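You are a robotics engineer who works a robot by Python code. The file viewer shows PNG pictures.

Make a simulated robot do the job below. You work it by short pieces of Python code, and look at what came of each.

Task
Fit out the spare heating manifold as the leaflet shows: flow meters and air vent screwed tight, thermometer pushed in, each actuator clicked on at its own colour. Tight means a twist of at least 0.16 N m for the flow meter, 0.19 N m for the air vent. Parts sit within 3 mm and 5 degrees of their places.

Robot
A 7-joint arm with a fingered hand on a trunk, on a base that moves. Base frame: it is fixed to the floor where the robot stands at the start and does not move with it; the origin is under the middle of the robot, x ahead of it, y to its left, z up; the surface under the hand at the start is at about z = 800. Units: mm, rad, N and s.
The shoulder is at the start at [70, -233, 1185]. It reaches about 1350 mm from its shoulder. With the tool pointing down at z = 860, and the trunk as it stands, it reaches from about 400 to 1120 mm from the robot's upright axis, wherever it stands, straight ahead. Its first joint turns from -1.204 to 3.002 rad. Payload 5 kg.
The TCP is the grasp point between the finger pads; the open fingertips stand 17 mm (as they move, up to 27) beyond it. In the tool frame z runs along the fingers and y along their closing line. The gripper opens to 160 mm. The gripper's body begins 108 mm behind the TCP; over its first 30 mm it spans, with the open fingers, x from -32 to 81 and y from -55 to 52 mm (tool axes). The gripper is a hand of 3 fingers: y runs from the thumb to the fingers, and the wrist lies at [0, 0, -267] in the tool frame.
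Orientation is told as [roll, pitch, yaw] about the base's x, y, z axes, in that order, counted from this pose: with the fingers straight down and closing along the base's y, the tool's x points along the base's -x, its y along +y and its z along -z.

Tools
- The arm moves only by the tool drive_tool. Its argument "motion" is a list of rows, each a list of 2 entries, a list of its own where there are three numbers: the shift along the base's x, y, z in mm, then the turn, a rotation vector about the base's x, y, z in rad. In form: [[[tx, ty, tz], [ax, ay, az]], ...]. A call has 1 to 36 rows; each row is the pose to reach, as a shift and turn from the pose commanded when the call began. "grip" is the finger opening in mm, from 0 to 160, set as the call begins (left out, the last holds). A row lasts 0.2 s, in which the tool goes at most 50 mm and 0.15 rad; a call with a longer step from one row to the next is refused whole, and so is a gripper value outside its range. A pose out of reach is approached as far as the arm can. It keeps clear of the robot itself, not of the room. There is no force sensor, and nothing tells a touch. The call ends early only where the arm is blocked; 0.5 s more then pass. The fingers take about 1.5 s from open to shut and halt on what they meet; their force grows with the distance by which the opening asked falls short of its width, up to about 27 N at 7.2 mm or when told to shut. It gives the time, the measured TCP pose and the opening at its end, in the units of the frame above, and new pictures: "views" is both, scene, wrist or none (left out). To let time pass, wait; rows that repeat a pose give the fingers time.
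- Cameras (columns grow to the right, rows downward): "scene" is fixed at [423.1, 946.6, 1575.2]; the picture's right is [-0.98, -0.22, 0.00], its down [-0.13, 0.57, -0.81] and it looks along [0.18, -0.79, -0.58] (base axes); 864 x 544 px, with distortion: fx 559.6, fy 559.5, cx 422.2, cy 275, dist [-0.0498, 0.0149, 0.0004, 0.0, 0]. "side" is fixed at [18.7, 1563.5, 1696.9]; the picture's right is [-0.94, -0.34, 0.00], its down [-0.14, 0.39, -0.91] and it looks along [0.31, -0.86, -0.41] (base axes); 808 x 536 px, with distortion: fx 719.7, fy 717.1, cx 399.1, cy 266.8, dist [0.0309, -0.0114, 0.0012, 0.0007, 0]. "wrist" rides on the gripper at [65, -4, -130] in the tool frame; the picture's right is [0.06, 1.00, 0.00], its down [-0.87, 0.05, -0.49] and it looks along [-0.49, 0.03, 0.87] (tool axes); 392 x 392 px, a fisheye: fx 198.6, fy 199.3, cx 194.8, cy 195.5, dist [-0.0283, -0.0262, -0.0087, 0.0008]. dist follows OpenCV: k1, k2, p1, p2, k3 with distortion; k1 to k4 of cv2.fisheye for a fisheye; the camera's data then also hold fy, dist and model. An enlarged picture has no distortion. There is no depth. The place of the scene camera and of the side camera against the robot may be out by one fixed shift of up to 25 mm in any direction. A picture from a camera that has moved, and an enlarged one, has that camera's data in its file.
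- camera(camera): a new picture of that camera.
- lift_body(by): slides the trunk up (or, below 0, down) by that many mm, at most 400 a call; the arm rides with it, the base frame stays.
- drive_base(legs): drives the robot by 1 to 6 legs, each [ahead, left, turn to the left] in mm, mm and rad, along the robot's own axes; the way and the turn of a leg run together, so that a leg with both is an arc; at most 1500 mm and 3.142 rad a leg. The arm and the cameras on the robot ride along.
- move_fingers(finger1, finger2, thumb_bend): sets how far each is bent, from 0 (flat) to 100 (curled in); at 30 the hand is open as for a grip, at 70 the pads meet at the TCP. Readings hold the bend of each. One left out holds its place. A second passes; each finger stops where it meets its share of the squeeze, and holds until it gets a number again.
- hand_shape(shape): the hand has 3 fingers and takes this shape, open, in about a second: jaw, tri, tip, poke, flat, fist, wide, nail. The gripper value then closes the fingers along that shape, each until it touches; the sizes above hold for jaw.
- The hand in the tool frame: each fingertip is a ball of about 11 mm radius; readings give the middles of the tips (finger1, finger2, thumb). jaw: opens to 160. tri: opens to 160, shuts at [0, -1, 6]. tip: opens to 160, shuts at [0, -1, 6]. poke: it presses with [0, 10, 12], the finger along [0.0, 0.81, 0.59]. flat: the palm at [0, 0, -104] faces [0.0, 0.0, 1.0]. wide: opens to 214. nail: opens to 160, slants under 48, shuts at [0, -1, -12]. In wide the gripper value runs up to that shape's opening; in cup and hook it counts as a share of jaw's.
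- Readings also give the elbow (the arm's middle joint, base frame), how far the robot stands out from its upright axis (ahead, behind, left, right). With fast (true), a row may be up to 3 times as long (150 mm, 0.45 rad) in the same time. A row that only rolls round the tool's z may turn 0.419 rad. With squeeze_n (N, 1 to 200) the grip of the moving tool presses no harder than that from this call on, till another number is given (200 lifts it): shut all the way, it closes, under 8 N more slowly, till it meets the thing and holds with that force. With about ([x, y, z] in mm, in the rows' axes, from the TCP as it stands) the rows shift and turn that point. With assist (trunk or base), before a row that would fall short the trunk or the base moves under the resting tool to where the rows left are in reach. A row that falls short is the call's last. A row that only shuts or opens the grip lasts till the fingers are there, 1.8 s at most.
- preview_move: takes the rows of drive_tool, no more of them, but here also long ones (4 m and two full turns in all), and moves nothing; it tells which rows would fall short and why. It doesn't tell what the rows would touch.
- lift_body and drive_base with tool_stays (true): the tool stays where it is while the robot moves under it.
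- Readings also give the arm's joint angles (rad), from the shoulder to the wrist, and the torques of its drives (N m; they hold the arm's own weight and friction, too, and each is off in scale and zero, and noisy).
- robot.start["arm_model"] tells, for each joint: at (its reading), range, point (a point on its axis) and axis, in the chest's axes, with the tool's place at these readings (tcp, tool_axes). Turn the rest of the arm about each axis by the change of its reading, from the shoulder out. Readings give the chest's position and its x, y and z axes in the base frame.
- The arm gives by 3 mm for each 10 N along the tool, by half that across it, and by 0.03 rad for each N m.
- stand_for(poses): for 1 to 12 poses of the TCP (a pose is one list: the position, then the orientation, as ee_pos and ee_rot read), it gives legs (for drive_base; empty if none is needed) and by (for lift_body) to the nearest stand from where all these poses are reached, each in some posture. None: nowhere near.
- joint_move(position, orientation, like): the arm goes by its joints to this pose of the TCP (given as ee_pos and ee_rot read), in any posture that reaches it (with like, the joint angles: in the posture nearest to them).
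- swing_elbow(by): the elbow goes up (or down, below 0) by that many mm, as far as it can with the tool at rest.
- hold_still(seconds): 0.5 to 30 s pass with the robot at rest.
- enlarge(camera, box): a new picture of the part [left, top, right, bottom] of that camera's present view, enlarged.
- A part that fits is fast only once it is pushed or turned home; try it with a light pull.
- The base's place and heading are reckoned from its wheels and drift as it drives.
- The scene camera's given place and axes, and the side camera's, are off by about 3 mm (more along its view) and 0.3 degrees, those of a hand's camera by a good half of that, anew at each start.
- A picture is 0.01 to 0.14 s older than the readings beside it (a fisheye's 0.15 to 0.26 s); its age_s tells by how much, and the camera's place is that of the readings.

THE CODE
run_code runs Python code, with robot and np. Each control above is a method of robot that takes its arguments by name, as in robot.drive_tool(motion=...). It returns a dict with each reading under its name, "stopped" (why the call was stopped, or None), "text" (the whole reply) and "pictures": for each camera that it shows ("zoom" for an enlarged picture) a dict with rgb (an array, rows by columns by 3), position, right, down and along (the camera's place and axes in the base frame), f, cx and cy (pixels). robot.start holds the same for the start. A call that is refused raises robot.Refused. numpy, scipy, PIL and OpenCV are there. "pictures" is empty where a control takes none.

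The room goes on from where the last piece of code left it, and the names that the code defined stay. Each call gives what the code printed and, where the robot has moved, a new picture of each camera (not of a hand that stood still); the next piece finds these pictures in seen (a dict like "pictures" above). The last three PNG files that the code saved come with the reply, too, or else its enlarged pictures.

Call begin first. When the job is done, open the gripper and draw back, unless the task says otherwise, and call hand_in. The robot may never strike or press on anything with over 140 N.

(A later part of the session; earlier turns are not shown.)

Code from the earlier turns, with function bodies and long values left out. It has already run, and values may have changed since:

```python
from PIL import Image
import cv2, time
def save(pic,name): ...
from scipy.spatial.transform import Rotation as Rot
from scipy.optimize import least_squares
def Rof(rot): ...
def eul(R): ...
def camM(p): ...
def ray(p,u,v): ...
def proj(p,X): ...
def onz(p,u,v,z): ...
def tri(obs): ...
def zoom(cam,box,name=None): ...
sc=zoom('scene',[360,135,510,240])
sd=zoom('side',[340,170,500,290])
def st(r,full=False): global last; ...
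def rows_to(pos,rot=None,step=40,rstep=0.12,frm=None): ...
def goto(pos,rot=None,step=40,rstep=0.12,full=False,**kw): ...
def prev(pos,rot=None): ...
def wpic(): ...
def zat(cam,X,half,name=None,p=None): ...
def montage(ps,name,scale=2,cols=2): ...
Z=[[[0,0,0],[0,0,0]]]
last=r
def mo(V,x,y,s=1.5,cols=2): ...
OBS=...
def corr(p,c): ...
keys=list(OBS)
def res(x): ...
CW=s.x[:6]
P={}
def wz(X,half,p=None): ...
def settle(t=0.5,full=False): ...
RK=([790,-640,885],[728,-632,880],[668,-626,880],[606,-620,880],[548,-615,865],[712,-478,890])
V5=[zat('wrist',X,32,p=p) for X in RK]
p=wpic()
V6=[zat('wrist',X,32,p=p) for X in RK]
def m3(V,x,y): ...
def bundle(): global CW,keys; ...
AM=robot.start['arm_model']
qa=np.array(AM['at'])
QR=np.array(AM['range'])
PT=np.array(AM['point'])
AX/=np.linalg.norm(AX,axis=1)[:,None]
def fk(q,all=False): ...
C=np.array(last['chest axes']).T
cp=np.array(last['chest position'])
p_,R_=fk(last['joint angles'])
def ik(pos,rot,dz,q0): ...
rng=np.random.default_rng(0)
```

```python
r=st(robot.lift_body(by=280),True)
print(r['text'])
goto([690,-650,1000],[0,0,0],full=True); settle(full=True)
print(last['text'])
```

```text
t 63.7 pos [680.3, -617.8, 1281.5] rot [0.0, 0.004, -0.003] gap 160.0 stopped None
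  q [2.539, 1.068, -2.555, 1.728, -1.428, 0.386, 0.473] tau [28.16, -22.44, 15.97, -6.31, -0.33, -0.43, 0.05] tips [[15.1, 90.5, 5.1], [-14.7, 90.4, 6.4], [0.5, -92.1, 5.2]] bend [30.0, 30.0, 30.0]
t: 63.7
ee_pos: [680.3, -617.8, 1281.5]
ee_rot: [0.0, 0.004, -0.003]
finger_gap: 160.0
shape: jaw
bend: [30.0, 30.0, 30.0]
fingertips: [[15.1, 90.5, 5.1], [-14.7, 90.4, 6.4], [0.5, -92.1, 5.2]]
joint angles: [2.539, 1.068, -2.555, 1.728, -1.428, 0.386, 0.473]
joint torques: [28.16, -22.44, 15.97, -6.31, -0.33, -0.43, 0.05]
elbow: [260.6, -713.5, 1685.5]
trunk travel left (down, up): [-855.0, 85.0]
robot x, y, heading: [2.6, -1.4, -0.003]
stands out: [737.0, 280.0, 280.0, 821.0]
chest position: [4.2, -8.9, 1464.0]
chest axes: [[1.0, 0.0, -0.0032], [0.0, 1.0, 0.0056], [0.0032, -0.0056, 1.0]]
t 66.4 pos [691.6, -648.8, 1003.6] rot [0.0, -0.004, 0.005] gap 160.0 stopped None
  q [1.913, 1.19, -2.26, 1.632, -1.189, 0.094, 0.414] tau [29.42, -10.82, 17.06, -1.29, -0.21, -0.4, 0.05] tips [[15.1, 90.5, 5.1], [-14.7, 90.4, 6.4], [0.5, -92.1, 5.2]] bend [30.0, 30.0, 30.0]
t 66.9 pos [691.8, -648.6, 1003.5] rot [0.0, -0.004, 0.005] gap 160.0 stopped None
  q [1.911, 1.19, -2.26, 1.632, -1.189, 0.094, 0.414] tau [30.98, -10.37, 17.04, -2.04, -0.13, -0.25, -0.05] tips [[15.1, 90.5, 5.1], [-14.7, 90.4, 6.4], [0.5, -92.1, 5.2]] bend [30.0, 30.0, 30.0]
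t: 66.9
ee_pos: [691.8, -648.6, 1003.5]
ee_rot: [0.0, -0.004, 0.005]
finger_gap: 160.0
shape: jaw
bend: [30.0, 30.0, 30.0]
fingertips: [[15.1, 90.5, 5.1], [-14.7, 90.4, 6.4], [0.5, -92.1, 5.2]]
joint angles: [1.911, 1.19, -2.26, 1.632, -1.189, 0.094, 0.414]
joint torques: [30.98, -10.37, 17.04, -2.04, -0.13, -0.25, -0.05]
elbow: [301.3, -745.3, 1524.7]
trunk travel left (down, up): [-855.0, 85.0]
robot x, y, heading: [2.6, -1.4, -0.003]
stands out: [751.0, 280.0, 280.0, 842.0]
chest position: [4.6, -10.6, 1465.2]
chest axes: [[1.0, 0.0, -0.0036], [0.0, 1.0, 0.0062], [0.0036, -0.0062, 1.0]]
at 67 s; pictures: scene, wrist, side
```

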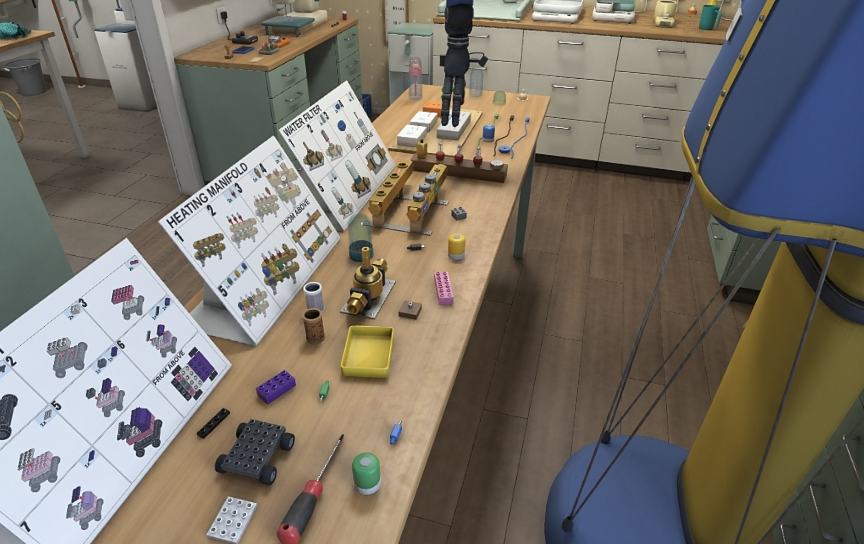

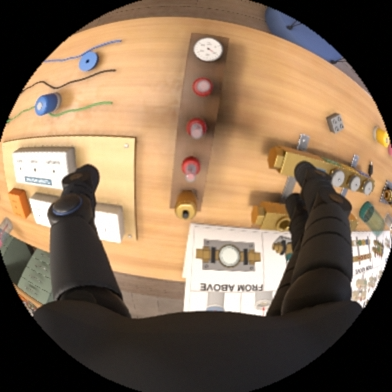

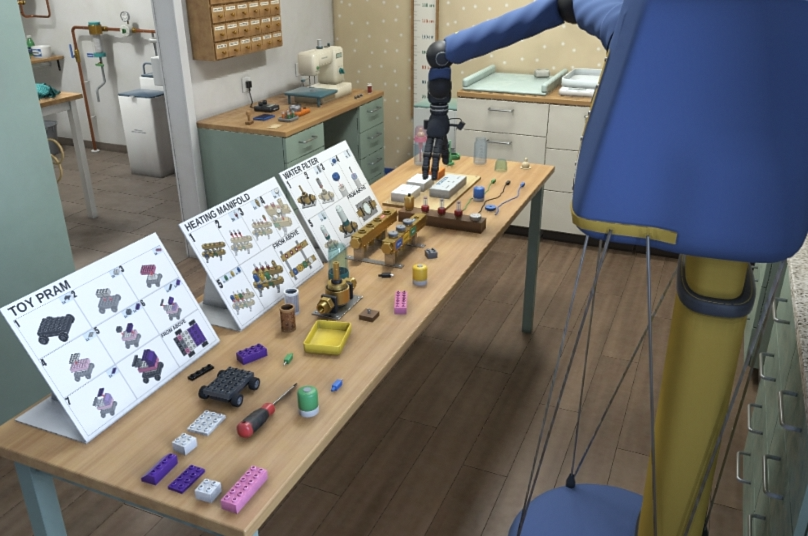

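```python
FO={'scene':[(sc,347,304,'cb'),(sc,378,256,'cy'),(sc,408,211,'cg'),(sc,443,177.5,'th'),(sc,152,297.5,'p1'),(sc,188,251,'p2'),(sc,223,207,'p3'),(sc,263,155,'p4'),(sc,364,25,'vt'),(sc,460,48,'f1'),(sc,558,59,'f2'),(sc,657,70,'f3'),(sc,752,145,'td')],
'side':[(sd,284,274,'cb'),(sd,317,247,'cy'),(sd,348,221,'cg'),(sd,387,207,'th'),(sd,145,271,'p1'),(sd,180,245,'p2'),(sd,214,219,'p3'),(sd,256,188,'p4'),(sd,356,106,'vt'),(sd,428,126,'f1'),(sd,502,137,'f2'),(sd,577,147,'f3'),(sd,651,204,'td')]}
CF={}
def fitfixed():
  for cam,o in FO.items():
    def f(c): return np.r_[np.concatenate([proj(corr(p,c),P[k])-[u,v] for p,u,v,k in o])/1.0,c[:3]/20,c[3:]/0.005]
    s=least_squares(f,np.zeros(6),x_scale=[1,1,1,.001,.001,.001]);CF[cam]=s.x
    print(cam,camM(o[0][0]).T@s.x[:3],s.x[3:]*1000,f(s.x)[:-6].reshape(-1,2).T)
fitfixed()
CF['wrist']=CW
def cz(cam,X,half,name=None):
    p=corr(robot.camera(camera=cam)['pictures'][cam],CF[cam])
    q=corr(zat(cam,X,half,p=p),CF[cam])
    if name: save(q,name)
    return q
def draw(p,circles=(),pts=(),scale=1):
    im=cv2.resize(p['rgb'],None,fx=scale,fy=scale,interpolation=cv2.INTER_CUBIC).copy()
    a=np.linspace(0,2*np.pi,37)
    for c,rad in circles:
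        uv=(proj(p,np.array(c)+np.c_[rad*np.cos(a),rad*np.sin(a),0*a])+0.5)*scale-0.5
        for u,v in uv: cv2.circle(im,(int(u*16),int(v*16)),14,(0,255,255),-1,cv2.LINE_AA,4)
    for X in pts:
        u,v=(proj(p,X)+0.5)*scale-0.5; cv2.drawMarker(im,(int(round(u)),int(round(v))),(0,255,0),cv2.MARKER_CROSS,9,1)
    return im
def ruler(p,xy,zs,scale=1,im=None):
    im=draw(p,scale=scale) if im is None else im
    for z in zs:
        u,v=(proj(p,[xy[0],xy[1],z])+0.5)*scale-0.5
        cv2.line(im,(int(u-4),int(round(v))),(int(u+4),int(round(v))),(0,255,0),1)
        cv2.putText(im,str(z),(int(u+45*scale),int(v+4)),cv2.FONT_HERSHEY_SIMPLEX,0.4,(0,255,0),1)
    return im
ps=cz('side',P['f1']+[20,0,-20],22)
im=ruler(ps,P['f1'],range(830,905,10),1.6); im=ruler(ps,P['vt'],range(830,905,10),1.6,im); Image.fromarray(im).save('a.png')
print(ps['f'])
ps2=cz('scene',P['f1']+[20,0,-20],22)
im=ruler(ps2,P['f1'],range(830,905,10),1.6); im=ruler(ps2,P['vt'],range(830,905,10),1.6,im); Image.fromarray(im).save('b.png')
```

```text
scene [ 3.71 -0.2  -0.79] [8.01 4.15 3.56] [[ 0.04 -0.17 -0.71 -0.57  0.13  1.12 -0.28  0.74 -0.8  -0.47 -0.69  0.04  1.56]
 [-0.7  -1.21 -1.55  0.68  2.73 -0.68 -0.04 -0.45 -1.01 -0.17  0.85  2.35 -0.69]]
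side [-0.63  5.44 -6.53] [-0.97  4.96 -4.63] [[ 0.03 -0.41  0.1  -0.36  0.13  0.98  0.26 -0.55 -0.44 -0.07 -0.41 -0.13  0.8 ]
 [ 0.74  0.15  0.02  0.22  1.03 -1.85 -0.69 -0.25  0.52 -0.03 -0.76 -0.06  0.94]]
8773.3
at 67 s; pictures: a.png, b.png
```

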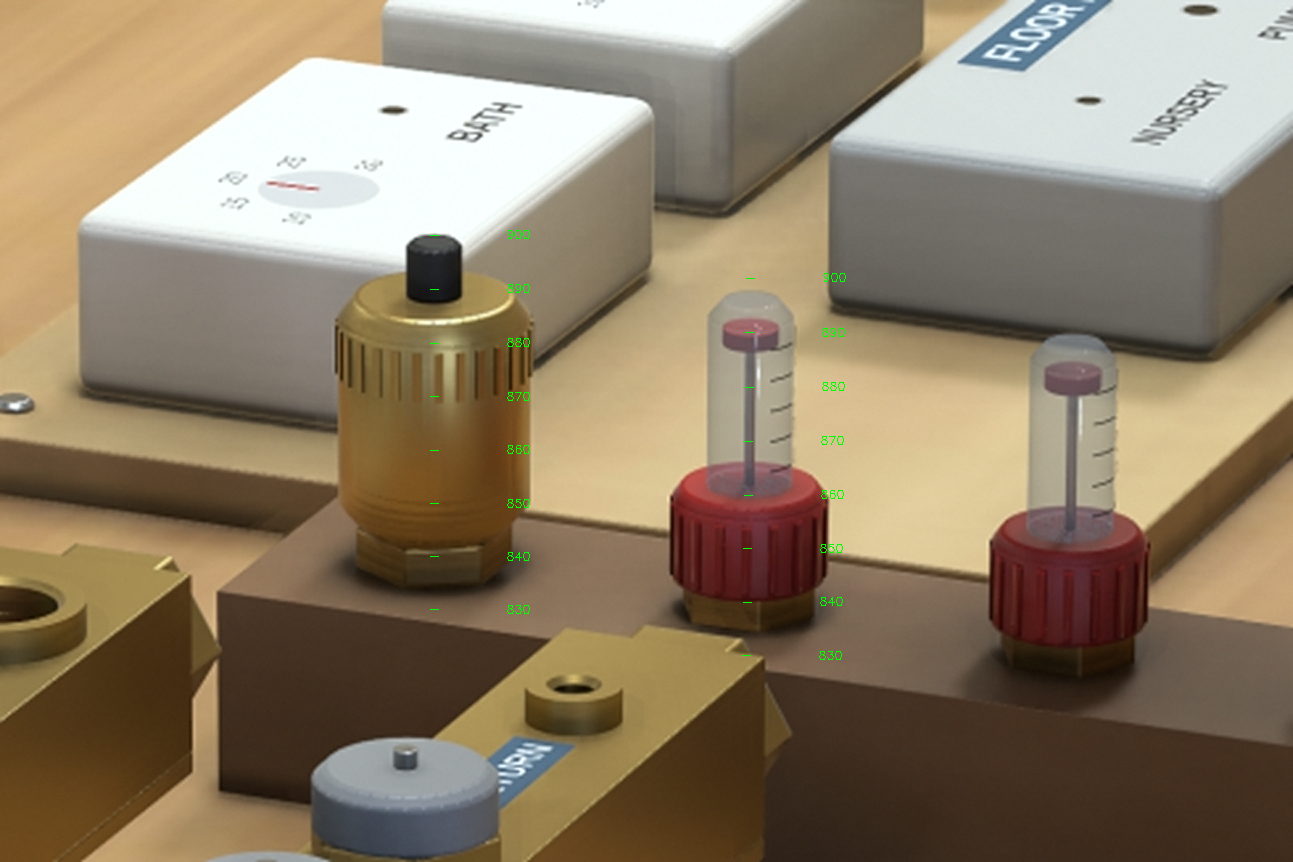

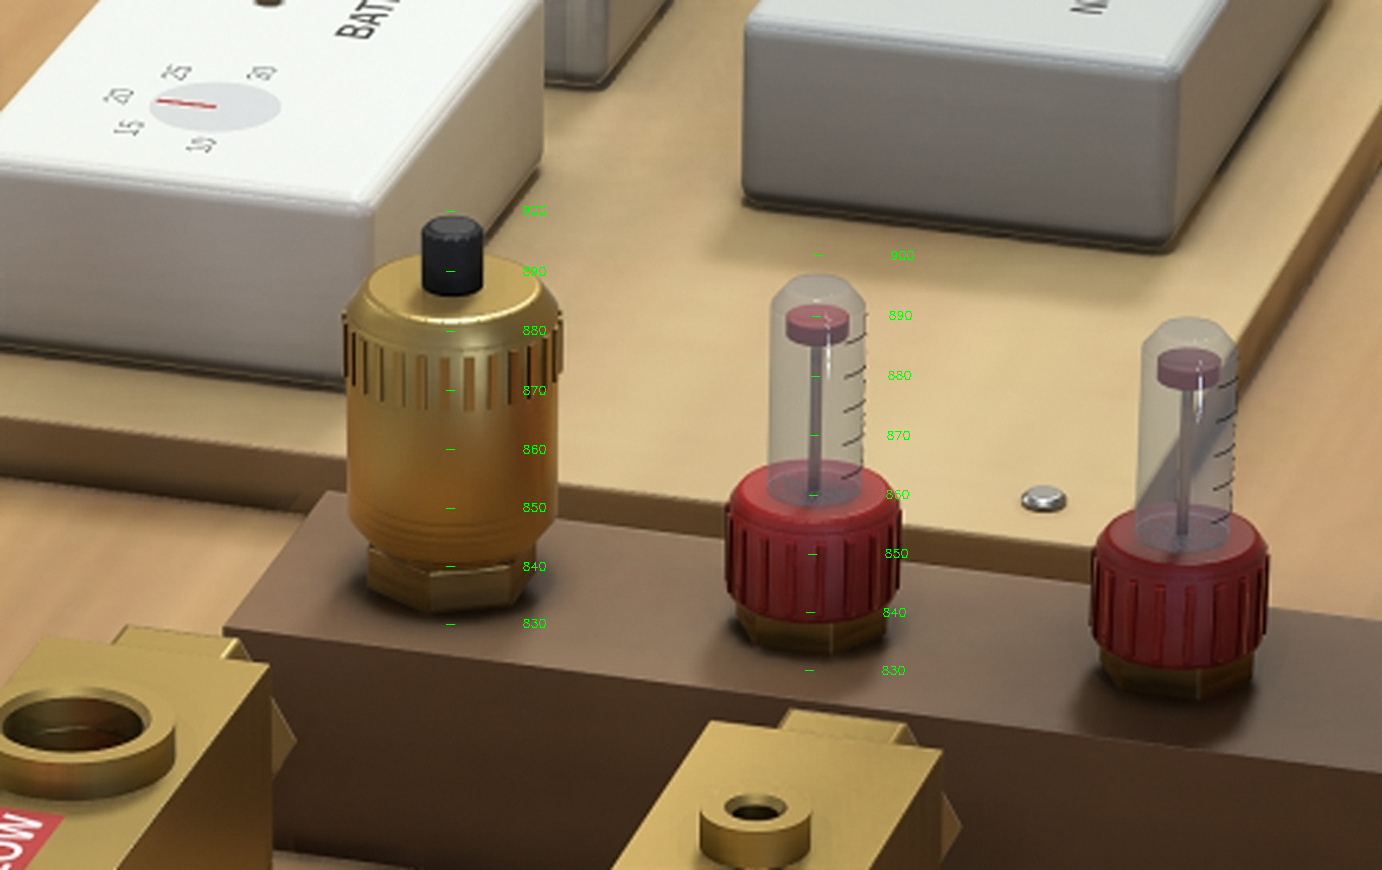

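```python
cmdp=np.array(last['ee_pos'],float);cmdR=Rof(last['ee_rot'])
def sync():
    global cmdp,cmdR
    cmdp=np.array(last['ee_pos'],float);cmdR=Rof(last['ee_rot'])
def drive(rows,quiet=False,full=False,**kw):
    global cmdp,cmdR,last
    r=robot.drive_tool(motion=[[list(map(float,a)),list(map(float,b))] for a,b in rows],**kw); last=r
    d,rv=map(np.array,rows[-1]); Rv=Rot.from_rotvec(rv).as_matrix()
    ab=np.array(kw.get('about',[0,0,0]),float)
    cmdp=cmdp+ab+d-Rv@ab; cmdR=Rv@cmdR
    if r['stopped'] or 'short' in r['text']: print('!!',r['text']); sync()
    if not quiet: show(full)
    return r
def show(full=False):
    r=last;e=np.array(r['ee_pos'])-cmdp;er=Rot.from_matrix(Rof(r['ee_rot'])@cmdR.T).as_rotvec()*1000
    print('t',r['t'],'pos',r['ee_pos'],'rot',r['ee_rot'],'gap',r['finger_gap'],'err',e.round(1),er.round(0))
    if full: print('   q',r['joint angles'],'tau',r['joint torques'],'\n   tips',r['fingertips'])
def rel(d,rv=(0,0,0),step=30,rstep=0.12,hold=1,**kw):
    d=np.array(d,float);rv=np.array(rv,float)
    n=max(1,int(np.ceil(max(np.linalg.norm(d)/step,np.linalg.norm(rv)/rstep)-1e-9)))
    rows=[[d*(i+1)/n,rv*(i+1)/n] for i in range(n)]
    return drive(rows+[rows[-1]]*hold,**kw)
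def mv(pos,rot=None,**kw):
    rv=np.zeros(3) if rot is None else Rot.from_matrix(Rof(rot)@cmdR.T).as_rotvec()
    return rel(np.array(pos,float)-cmdp,rv,**kw)
def fine(pos,rot,n=3,tol=0.5,rtol=0.004,**kw):
    for i in range(n):
        d=np.array(pos)-last['ee_pos'];rv=Rot.from_matrix(Rof(rot)@Rof(last['ee_rot']).T).as_rotvec()
        if np.linalg.norm(d)<tol and np.linalg.norm(rv)<rtol: break
        rel(d,rv,hold=2,**kw)
def wait(t=0.5,full=False):
    global last
    last=robot.hold_still(seconds=t); show(full); return last
YR=-0.067
def tcp_for(X,yaw,z,off=(0,1.85)):
    o=Rof([0,0,yaw])@np.array([off[0],off[1],0]); return np.array([X[0]-o[0],X[1]-o[1],z])
T=tcp_for(P['f1'],YR,925)
mv(T,[0,0,YR],grip=50); fine(T,[0,0,YR]); wait(full=True)
pw=cz('wrist',[*P['f1'][:2],880],45)
Image.fromarray(draw(pw,[([*P['f1'][:2],860],13.2),([*P['f1'][:2],846],13.2),(P['f1'],5),([*P['f2'][:2],860],13.2)],scale=2.5)).save('a.png')
ps=cz('side',[*P['f1'][:2],900],30,'b.png')
```

```text
t 69.1 pos [735.8, -655.0, 920.4] rot [0.002, 0.001, -0.065] gap 52.5 err [-1.4 -0.9 -4.6] [2. 1. 2.]
t 69.9 pos [736.9, -655.1, 925.9] rot [0.002, 0.003, -0.065] gap 50.1 err [-1.7 -1.8 -3.7] [4. 4. 4.]
t 70.6 pos [737.0, -654.3, 925.0] rot [-0.008, 0.0, -0.075] gap 50.1 err [-1.9 -2.  -3.7] [-4.  4. -4.]
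t 71.4 pos [737.1, -653.4, 925.9] rot [0.007, -0.004, -0.067] gap 50.1 err [-2.  -1.3 -2.8] [ 3. -0. -4.]
t 71.9 pos [737.1, -653.5, 926.0] rot [0.007, -0.004, -0.067] gap 50.1 err [-2.  -1.4 -2.7] [ 3. -0. -4.]
   q [1.724, 1.101, -2.182, 1.466, -1.098, 0.112, 0.438] tau [35.67, -5.71, 15.67, -2.94, -0.2, -0.26, 0.08] 
   tips [[14.4, 34.5, 6.3], [-15.0, 34.7, 5.5], [-0.6, -36.8, 4.9]]
at 72 s; pictures: scene, wrist, side, a.png, b.png
```

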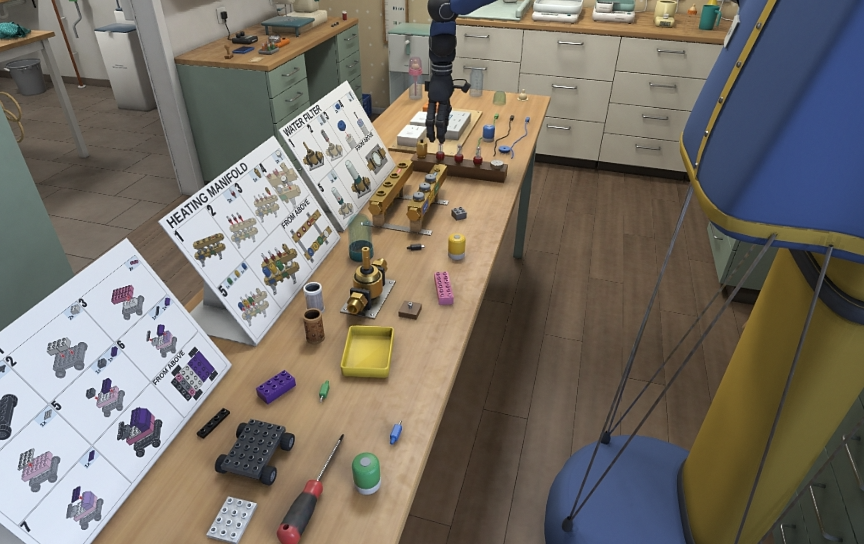

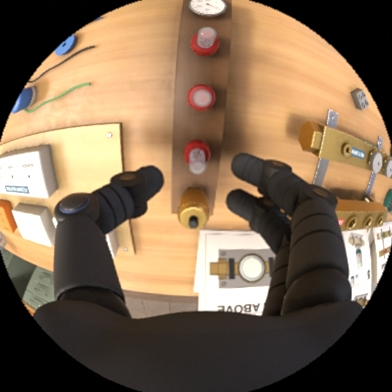

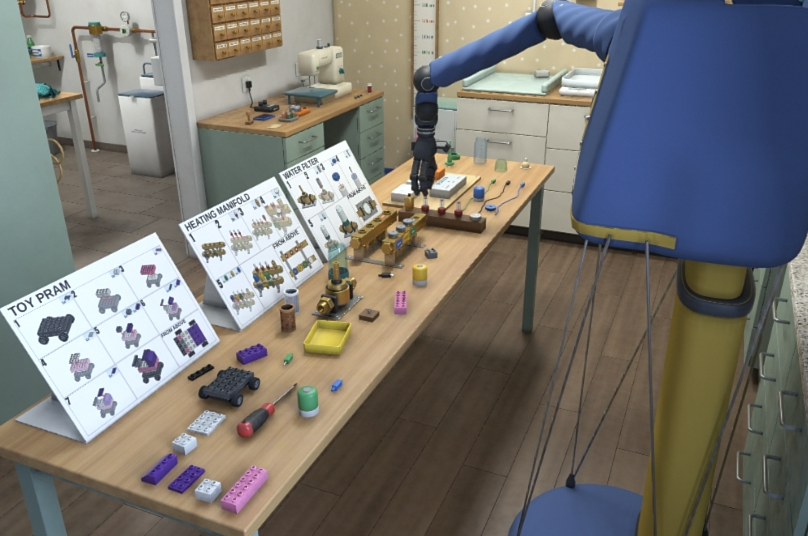

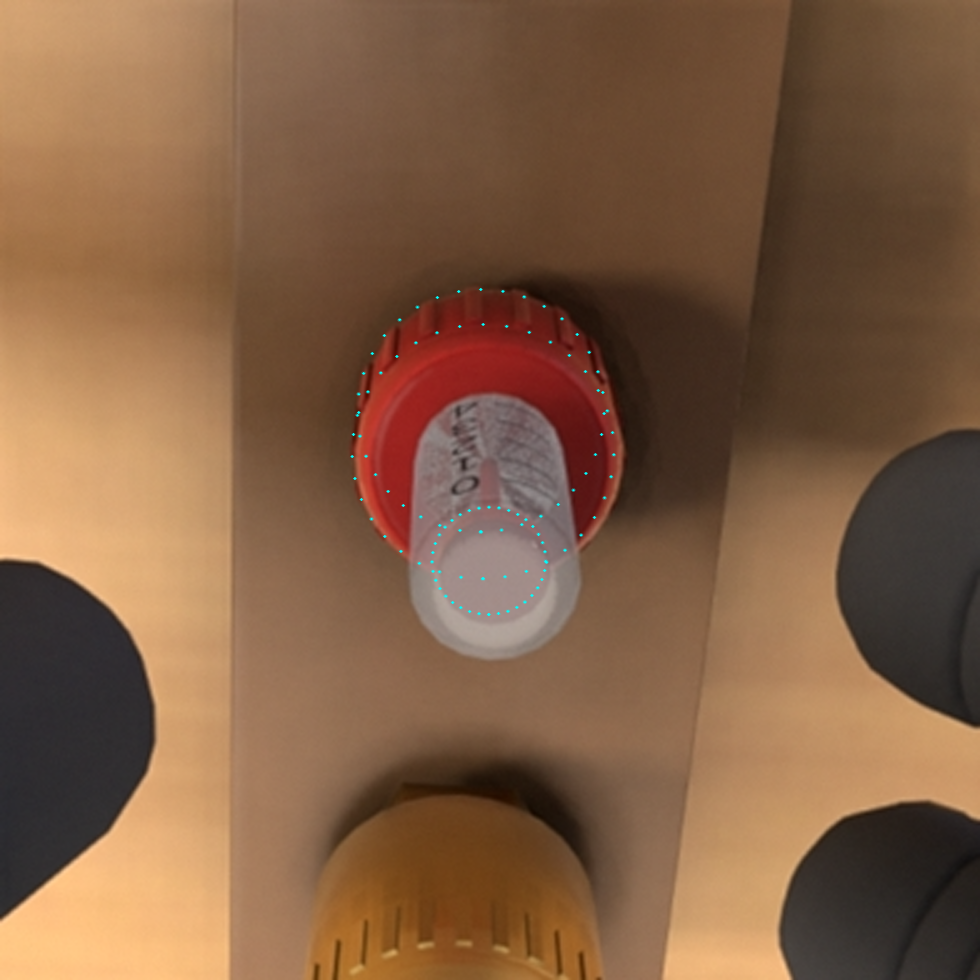

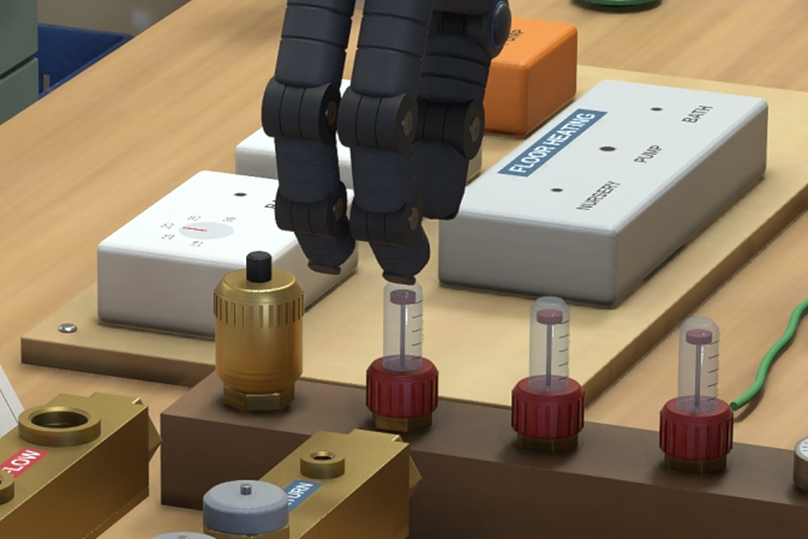

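```python
cmdp=cmdp+[-1.9,-1.5,-3.2]; cmdR=Rot.from_rotvec([0.001,0.002,-0.0005]).as_matrix()@cmdR
P['f1'][:2]+=[0.3,0.3]
def fine(pos,n=2,tol=0.7,**kw):
    for i in range(n):
        d=np.array(pos)-last['ee_pos']
        if np.linalg.norm(d)<tol: break
        rel(d*0.9,hold=2,**kw)
T=tcp_for(P['f1'],YR,861)
mv(T+[0,0,12],[0,0,YR],step=15,grip=40); mv(T,step=6,hold=2); fine(T); wait(full=True)
ps=cz('side',[*P['f1'][:2],870],26,'b.png')
pw=cz('wrist',[*P['f1'][:2],865],60)
Image.fromarray(draw(pw,[([*P['f1'][:2],860],13.2),([*P['f1'][:2],846],13.2),(P['f1'],5)],scale=2.5)).save('a.png')
```

```text
t 73.2 pos [737.6, -654.0, 872.0] rot [-0.002, -0.001, -0.066] gap 38.6 err [ 0.1 -0.2 -1. ] [-2. -1.  1.]
t 74.0 pos [736.8, -654.1, 862.4] rot [-0.002, -0.003, -0.066] gap 38.6 err [-0.7 -0.3  1.4] [-2. -3.  1.]
t 74.8 pos [738.1, -653.5, 859.8] rot [-0.002, -0.003, -0.066] gap 38.6 err [-0.   0.1  0.1] [-2. -3.  1.]
t 75.5 pos [737.2, -653.6, 861.7] rot [-0.002, -0.003, -0.066] gap 38.6 err [-0.4  0.3  0.9] [-2. -3.  1.]
t 76.0 pos [737.2, -653.6, 861.6] rot [-0.002, -0.003, -0.066] gap 38.6 err [-0.4  0.3  0.8] [-2. -3.  1.]
   q [1.613, 1.066, -2.169, 1.41, -1.012, 0.096, 0.435] tau [36.43, -2.17, 15.64, -2.94, -0.17, -0.26, -0.03] 
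   tips [[15.2, 31.0, 6.6], [-15.1, 30.5, 6.9], [0.4, -31.6, 5.1]]
at 76 s; pictures: scene, wrist, side, b.png, a.png
```

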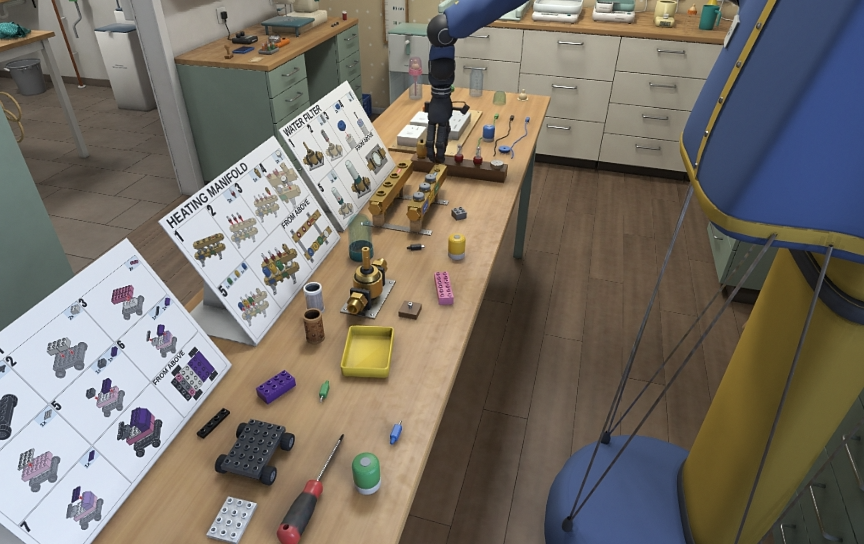

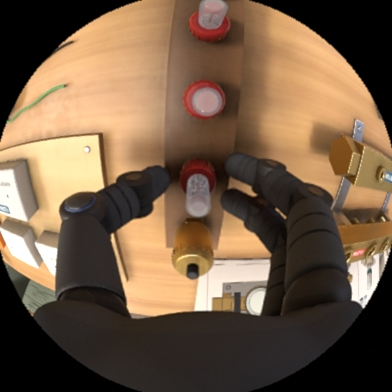

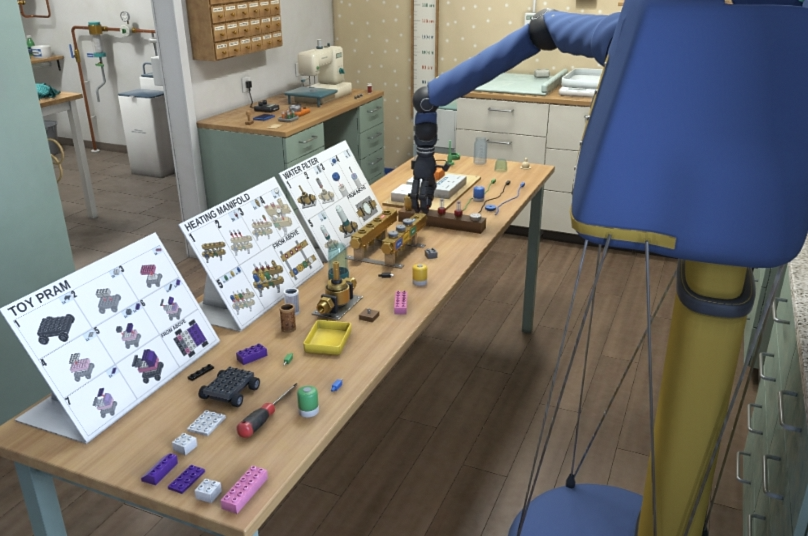

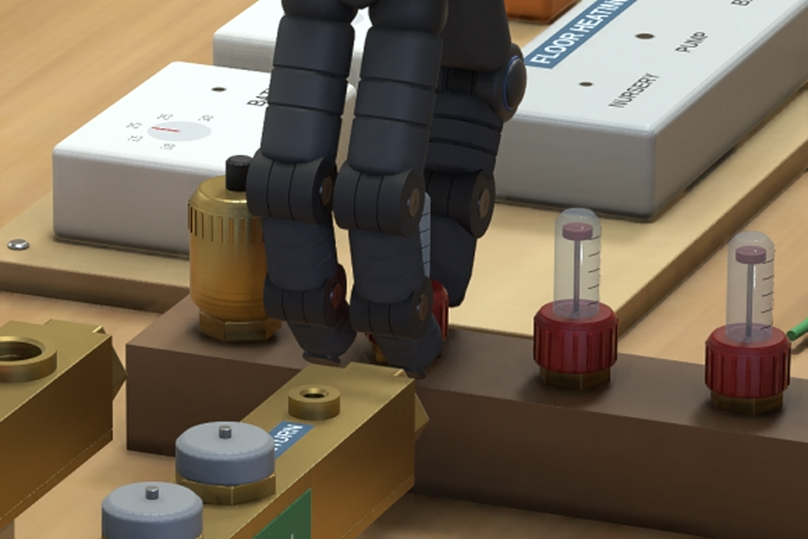

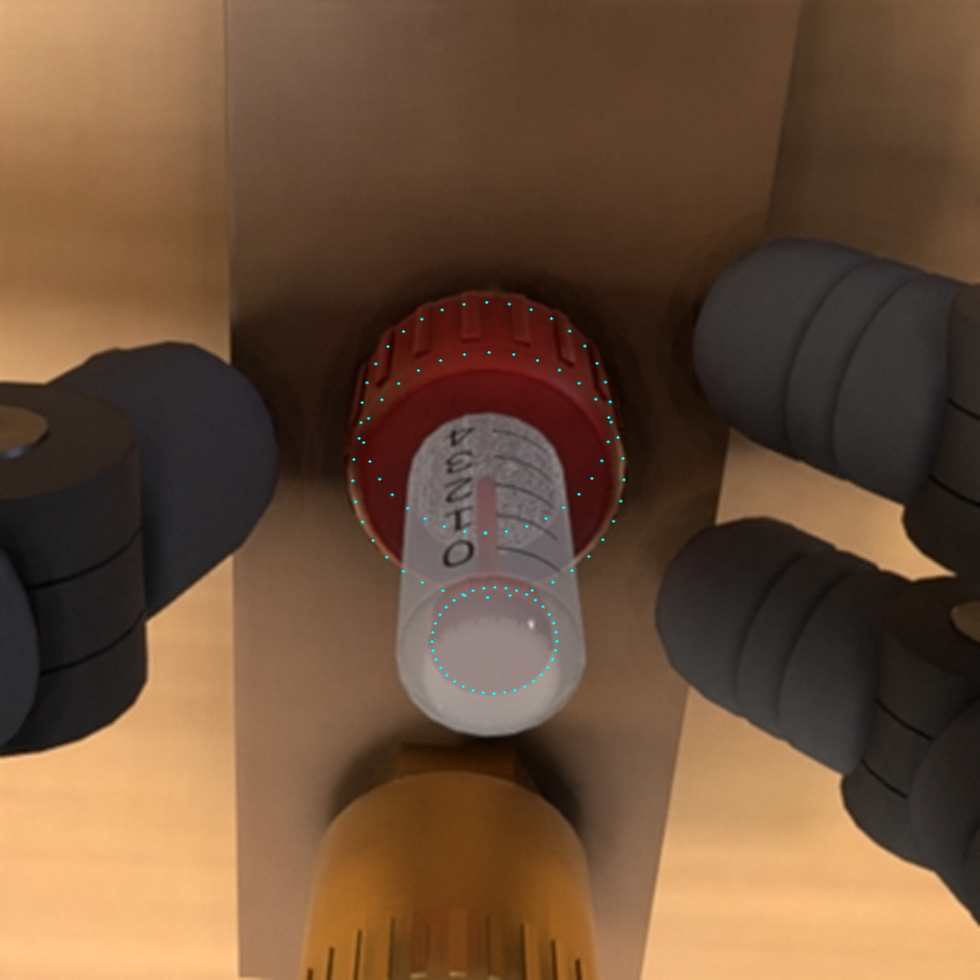

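```python
drive(Z,grip=0,squeeze_n=15); wait(full=True)
pw2=cz('wrist',[*P['f1'][:2],865],60)
Image.fromarray(draw(pw2,[([*P['f1'][:2],860],13.2),([*P['f1'][:2],846],13.2),(P['f1'],5)],scale=2.5)).save('a.png')
```

```text
t 77.3 pos [737.3, -653.5, 861.6] rot [-0.002, -0.003, -0.066] gap 14.9 err [-0.3  0.4  0.8] [-2. -3.  1.]
t 77.8 pos [737.2, -653.5, 861.5] rot [-0.002, -0.003, -0.066] gap 16.0 err [-0.4  0.4  0.7] [-2. -3.  1.]
   q [1.611, 1.066, -2.169, 1.41, -1.012, 0.094, 0.435] tau [35.65, -1.64, 14.48, -2.19, -0.29, -0.31, -0.06] 
   tips [[15.8, 17.9, 7.1], [-15.3, 15.0, 6.8], [-0.7, -20.6, 5.1]]
at 78 s; pictures: scene, wrist, side, a.png
```

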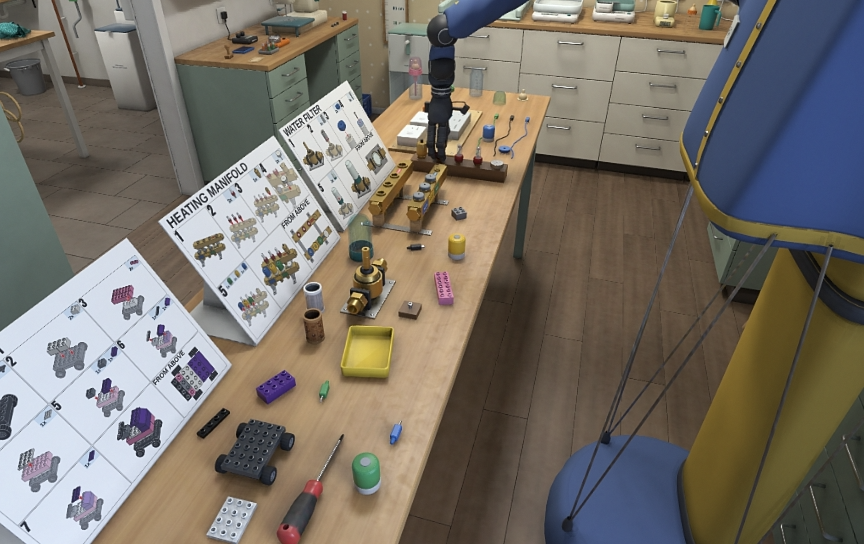

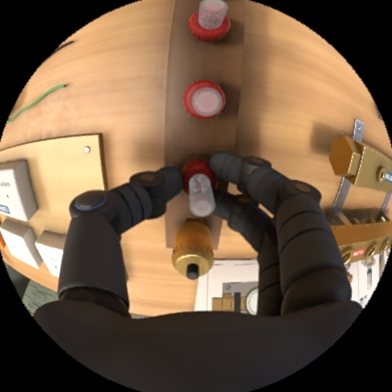

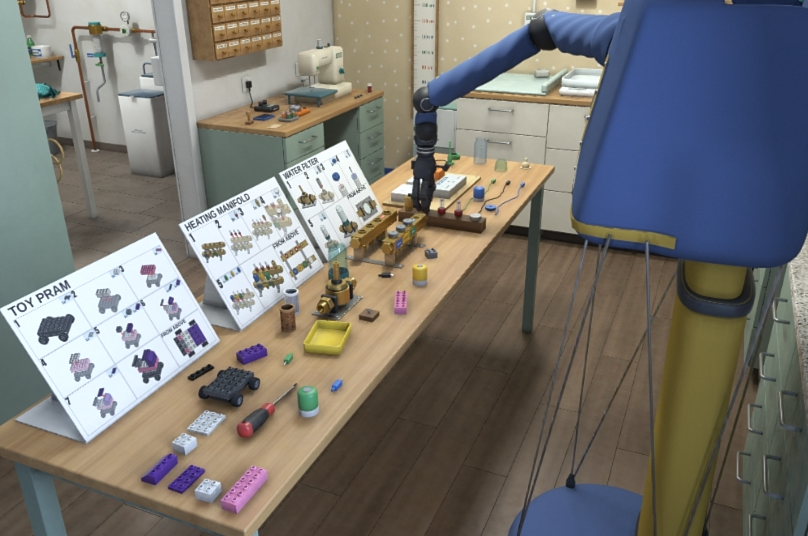

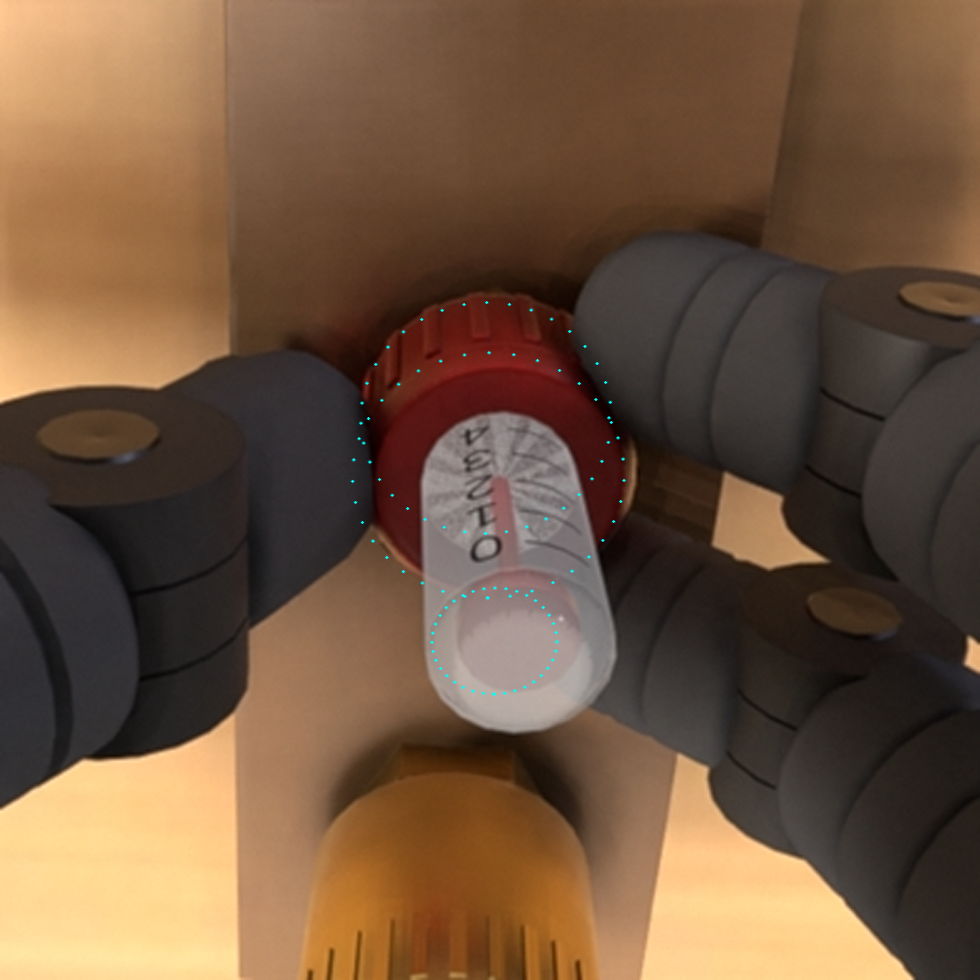

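```python
rel([0,0,30],step=4); rel([0,0,70],step=15); wait(full=True)
X=np.array(last['ee_pos'])
pw3=cz('wrist',X+[0,2,4],60)
d=X-[737.2,-653.5,861.5]
Image.fromarray(draw(pw3,[(d+[*P['f1'][:2],860],13.2),(d+[*P['f1'][:2],846],13.2),(d+P['f1'],5)],scale=2.5)).save('a.png')
ps=cz('side',X+[0,0,-10],22); Image.fromarray(ruler(ps,X+[0,2,0],range(900,1000,10),1.4)).save('b.png')
ps=cz('scene',X+[0,0,-10],22); Image.fromarray(ruler(ps,X+[0,2,0],range(900,1000,10),1.4)).save('c.png')
```

```text
t 79.7 pos [738.5, -653.1, 891.9] rot [-0.002, -0.003, -0.066] gap 16.0 err [0.9 0.8 1.1] [-2. -3.  1.]
t 81.3 pos [739.2, -654.0, 962.5] rot [-0.002, -0.003, -0.066] gap 15.5 err [ 1.6 -0.1  1.7] [-2. -3.  1.]
t 81.8 pos [738.9, -654.2, 962.2] rot [-0.002, -0.001, -0.066] gap 15.4 err [ 1.3 -0.3  1.4] [-2. -1.  1.]
   q [1.749, 1.115, -2.14, 1.482, -1.166, 0.103, 0.435] tau [34.93, -5.98, 16.77, -2.42, -0.23, -0.32, 0.15] 
   tips [[15.8, 17.9, 7.1], [-15.3, 15.0, 6.8], [-0.7, -20.6, 5.1]]
at 82 s; pictures: scene, wrist, side, a.png, b.png, c.png
```

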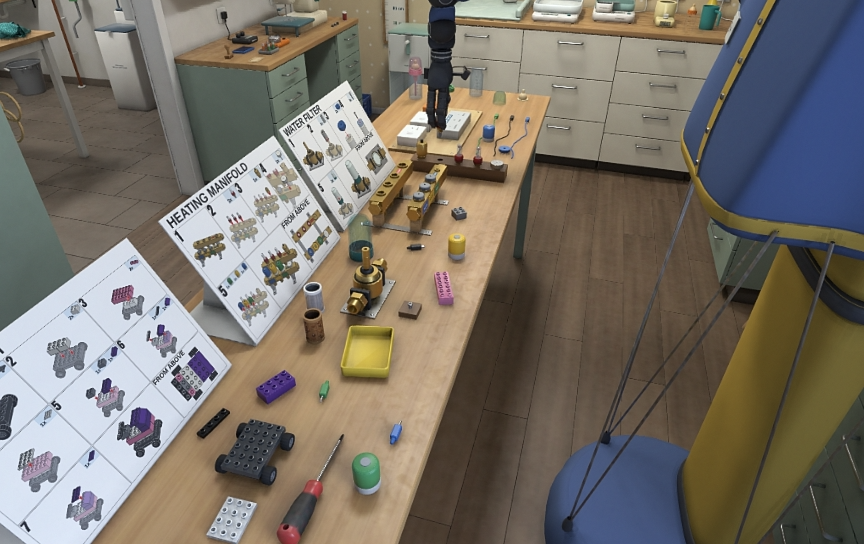

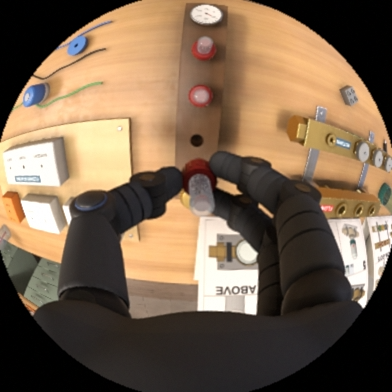

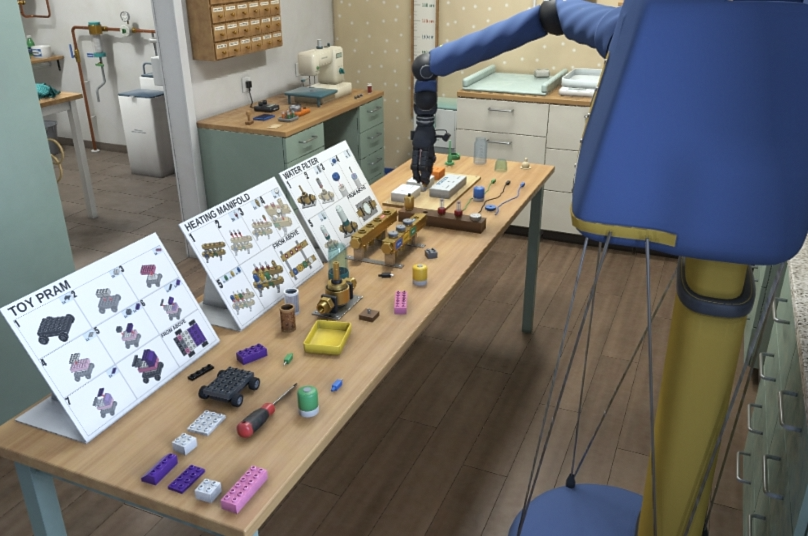

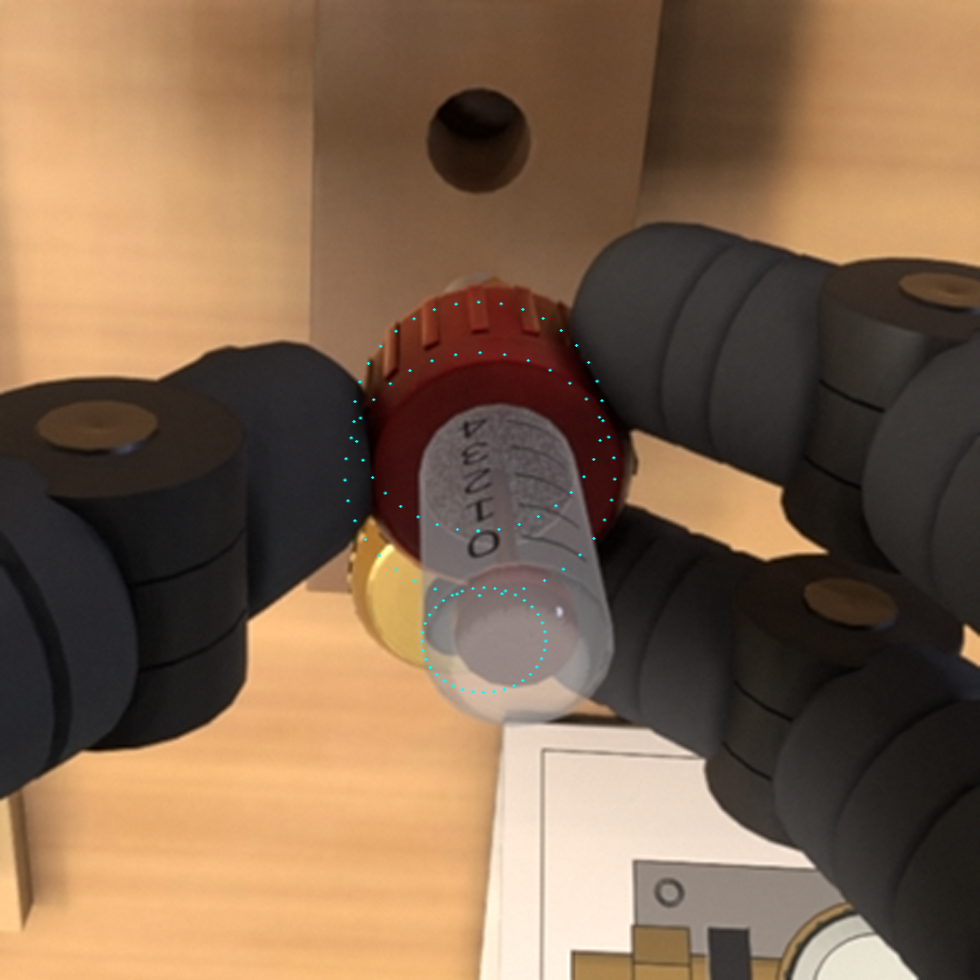

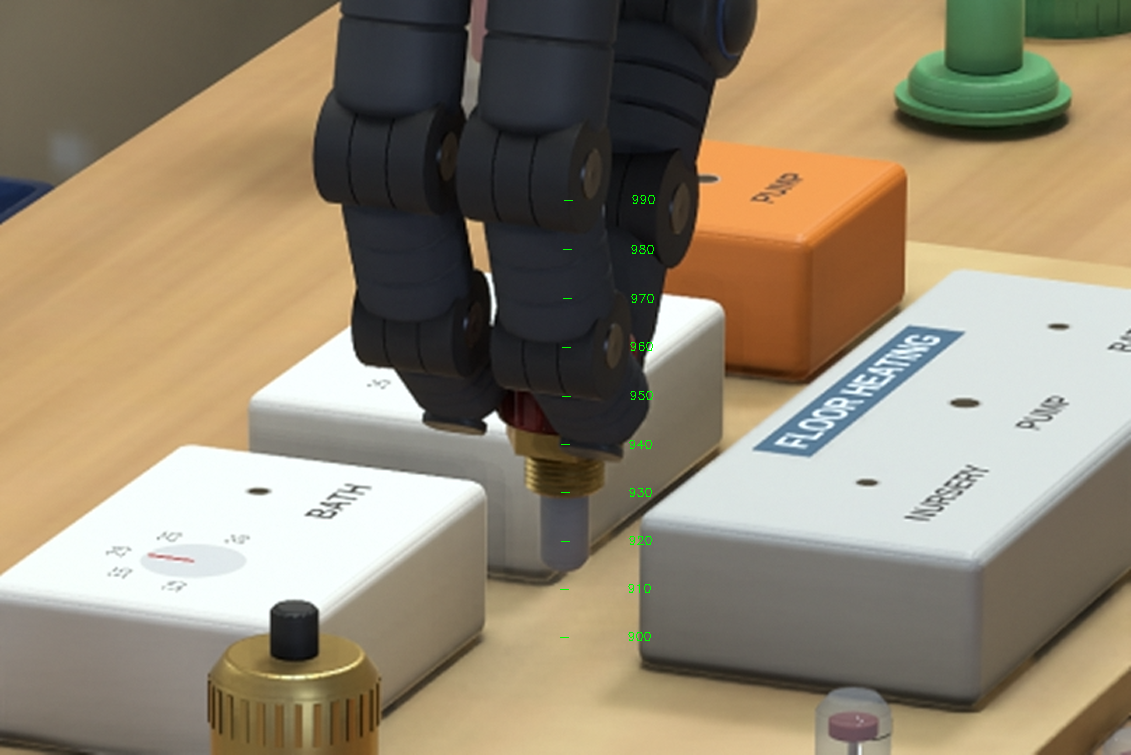

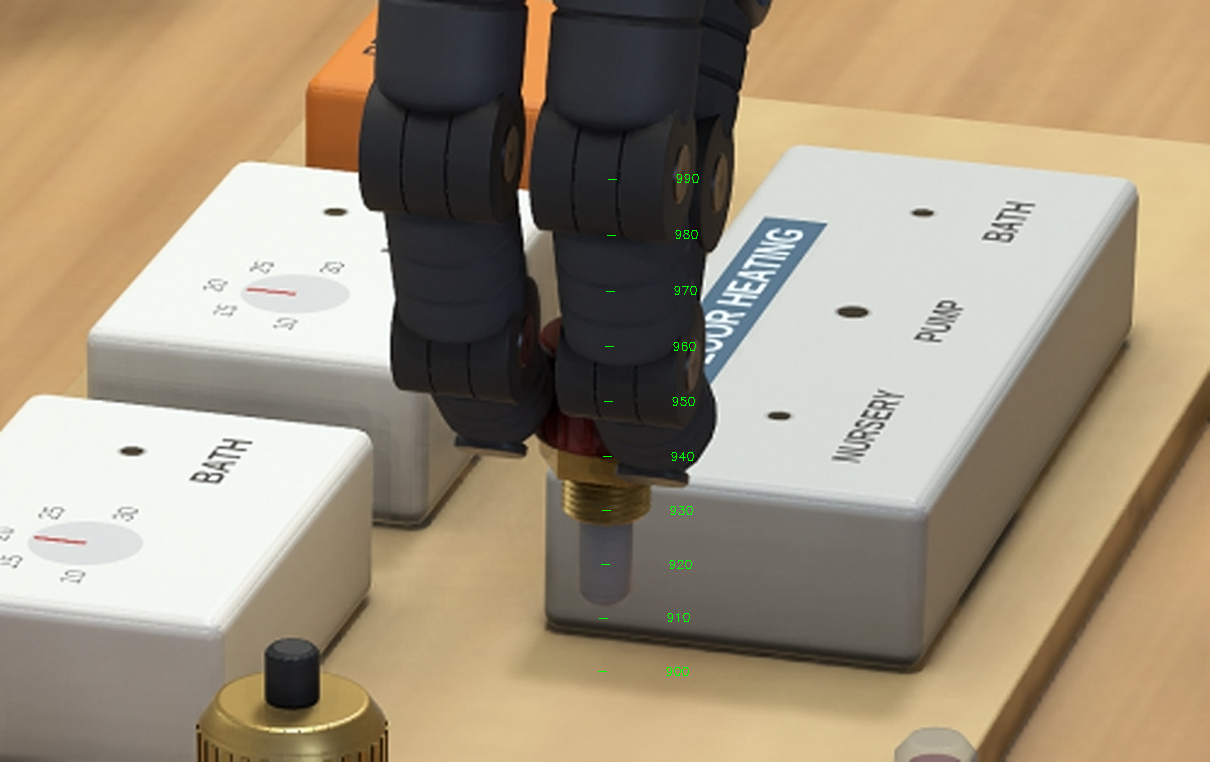

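```python
def intool(p,u,v,zt,r=None):
    r=r or last; R=Rof(r['ee_rot']); o,d=ray(p,u,v)
    o=R.T@(o-np.array(r['ee_pos'])); d=R.T@d
    return o+d*(zt-o[2])/d[2]
def un(x,y,s): return (x+0.5)/s-0.5,(y+0.5)/s-0.5
print('tube base',intool(pw3,*un(498,475,2.5),0),'float',intool(pw3,*un(516,633,2.5),-28),'stem',intool(pw3,*un(473,305,2.5),46))
print('cam in tool',Rof(last['ee_rot']).T@(pw3['position']-np.array(last['ee_pos'])))
T=tcp_for(P['p2'],YR,975)
mv([760,-600,985],step=30); mv(T,[0,0,YR],step=35); wait(full=True)
pw=cz('wrist',P['p2'],45)
Image.fromarray(draw(pw,[(P['p2'],8),(P['p2'],12.5)],scale=2.5)).save('a.png')
```

```text
tube base [0.97 3.24 0.  ] float [  0.54   4.06 -28.  ] stem [ 1.67  1.18 46.  ]
cam in tool [  64.03   -4.53 -130.11]
t 82.7 pos [759.9, -598.1, 983.9] rot [-0.003, -0.003, -0.066] gap 15.4 err [-0.1  1.9 -1.1] [-3. -3.  1.]
t 84.8 pos [821.4, -363.2, 975.4] rot [-0.002, -0.003, -0.066] gap 15.0 err [-1.2  1.   0.4] [-2. -3.  1.]
t 85.3 pos [822.3, -361.3, 974.9] rot [-0.002, -0.003, -0.066] gap 15.0 err [-0.3  2.9 -0.1] [-2. -3.  1.]
   q [1.705, 0.763, -2.042, 1.573, -1.192, 0.086, 0.871] tau [45.56, -4.12, 17.74, -1.55, -0.31, -0.29, -0.12] 
   tips [[15.8, 17.9, 7.1], [-15.3, 15.0, 6.8], [-0.7, -20.6, 5.1]]
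at 85 s; pictures: scene, wrist, side, a.png
```

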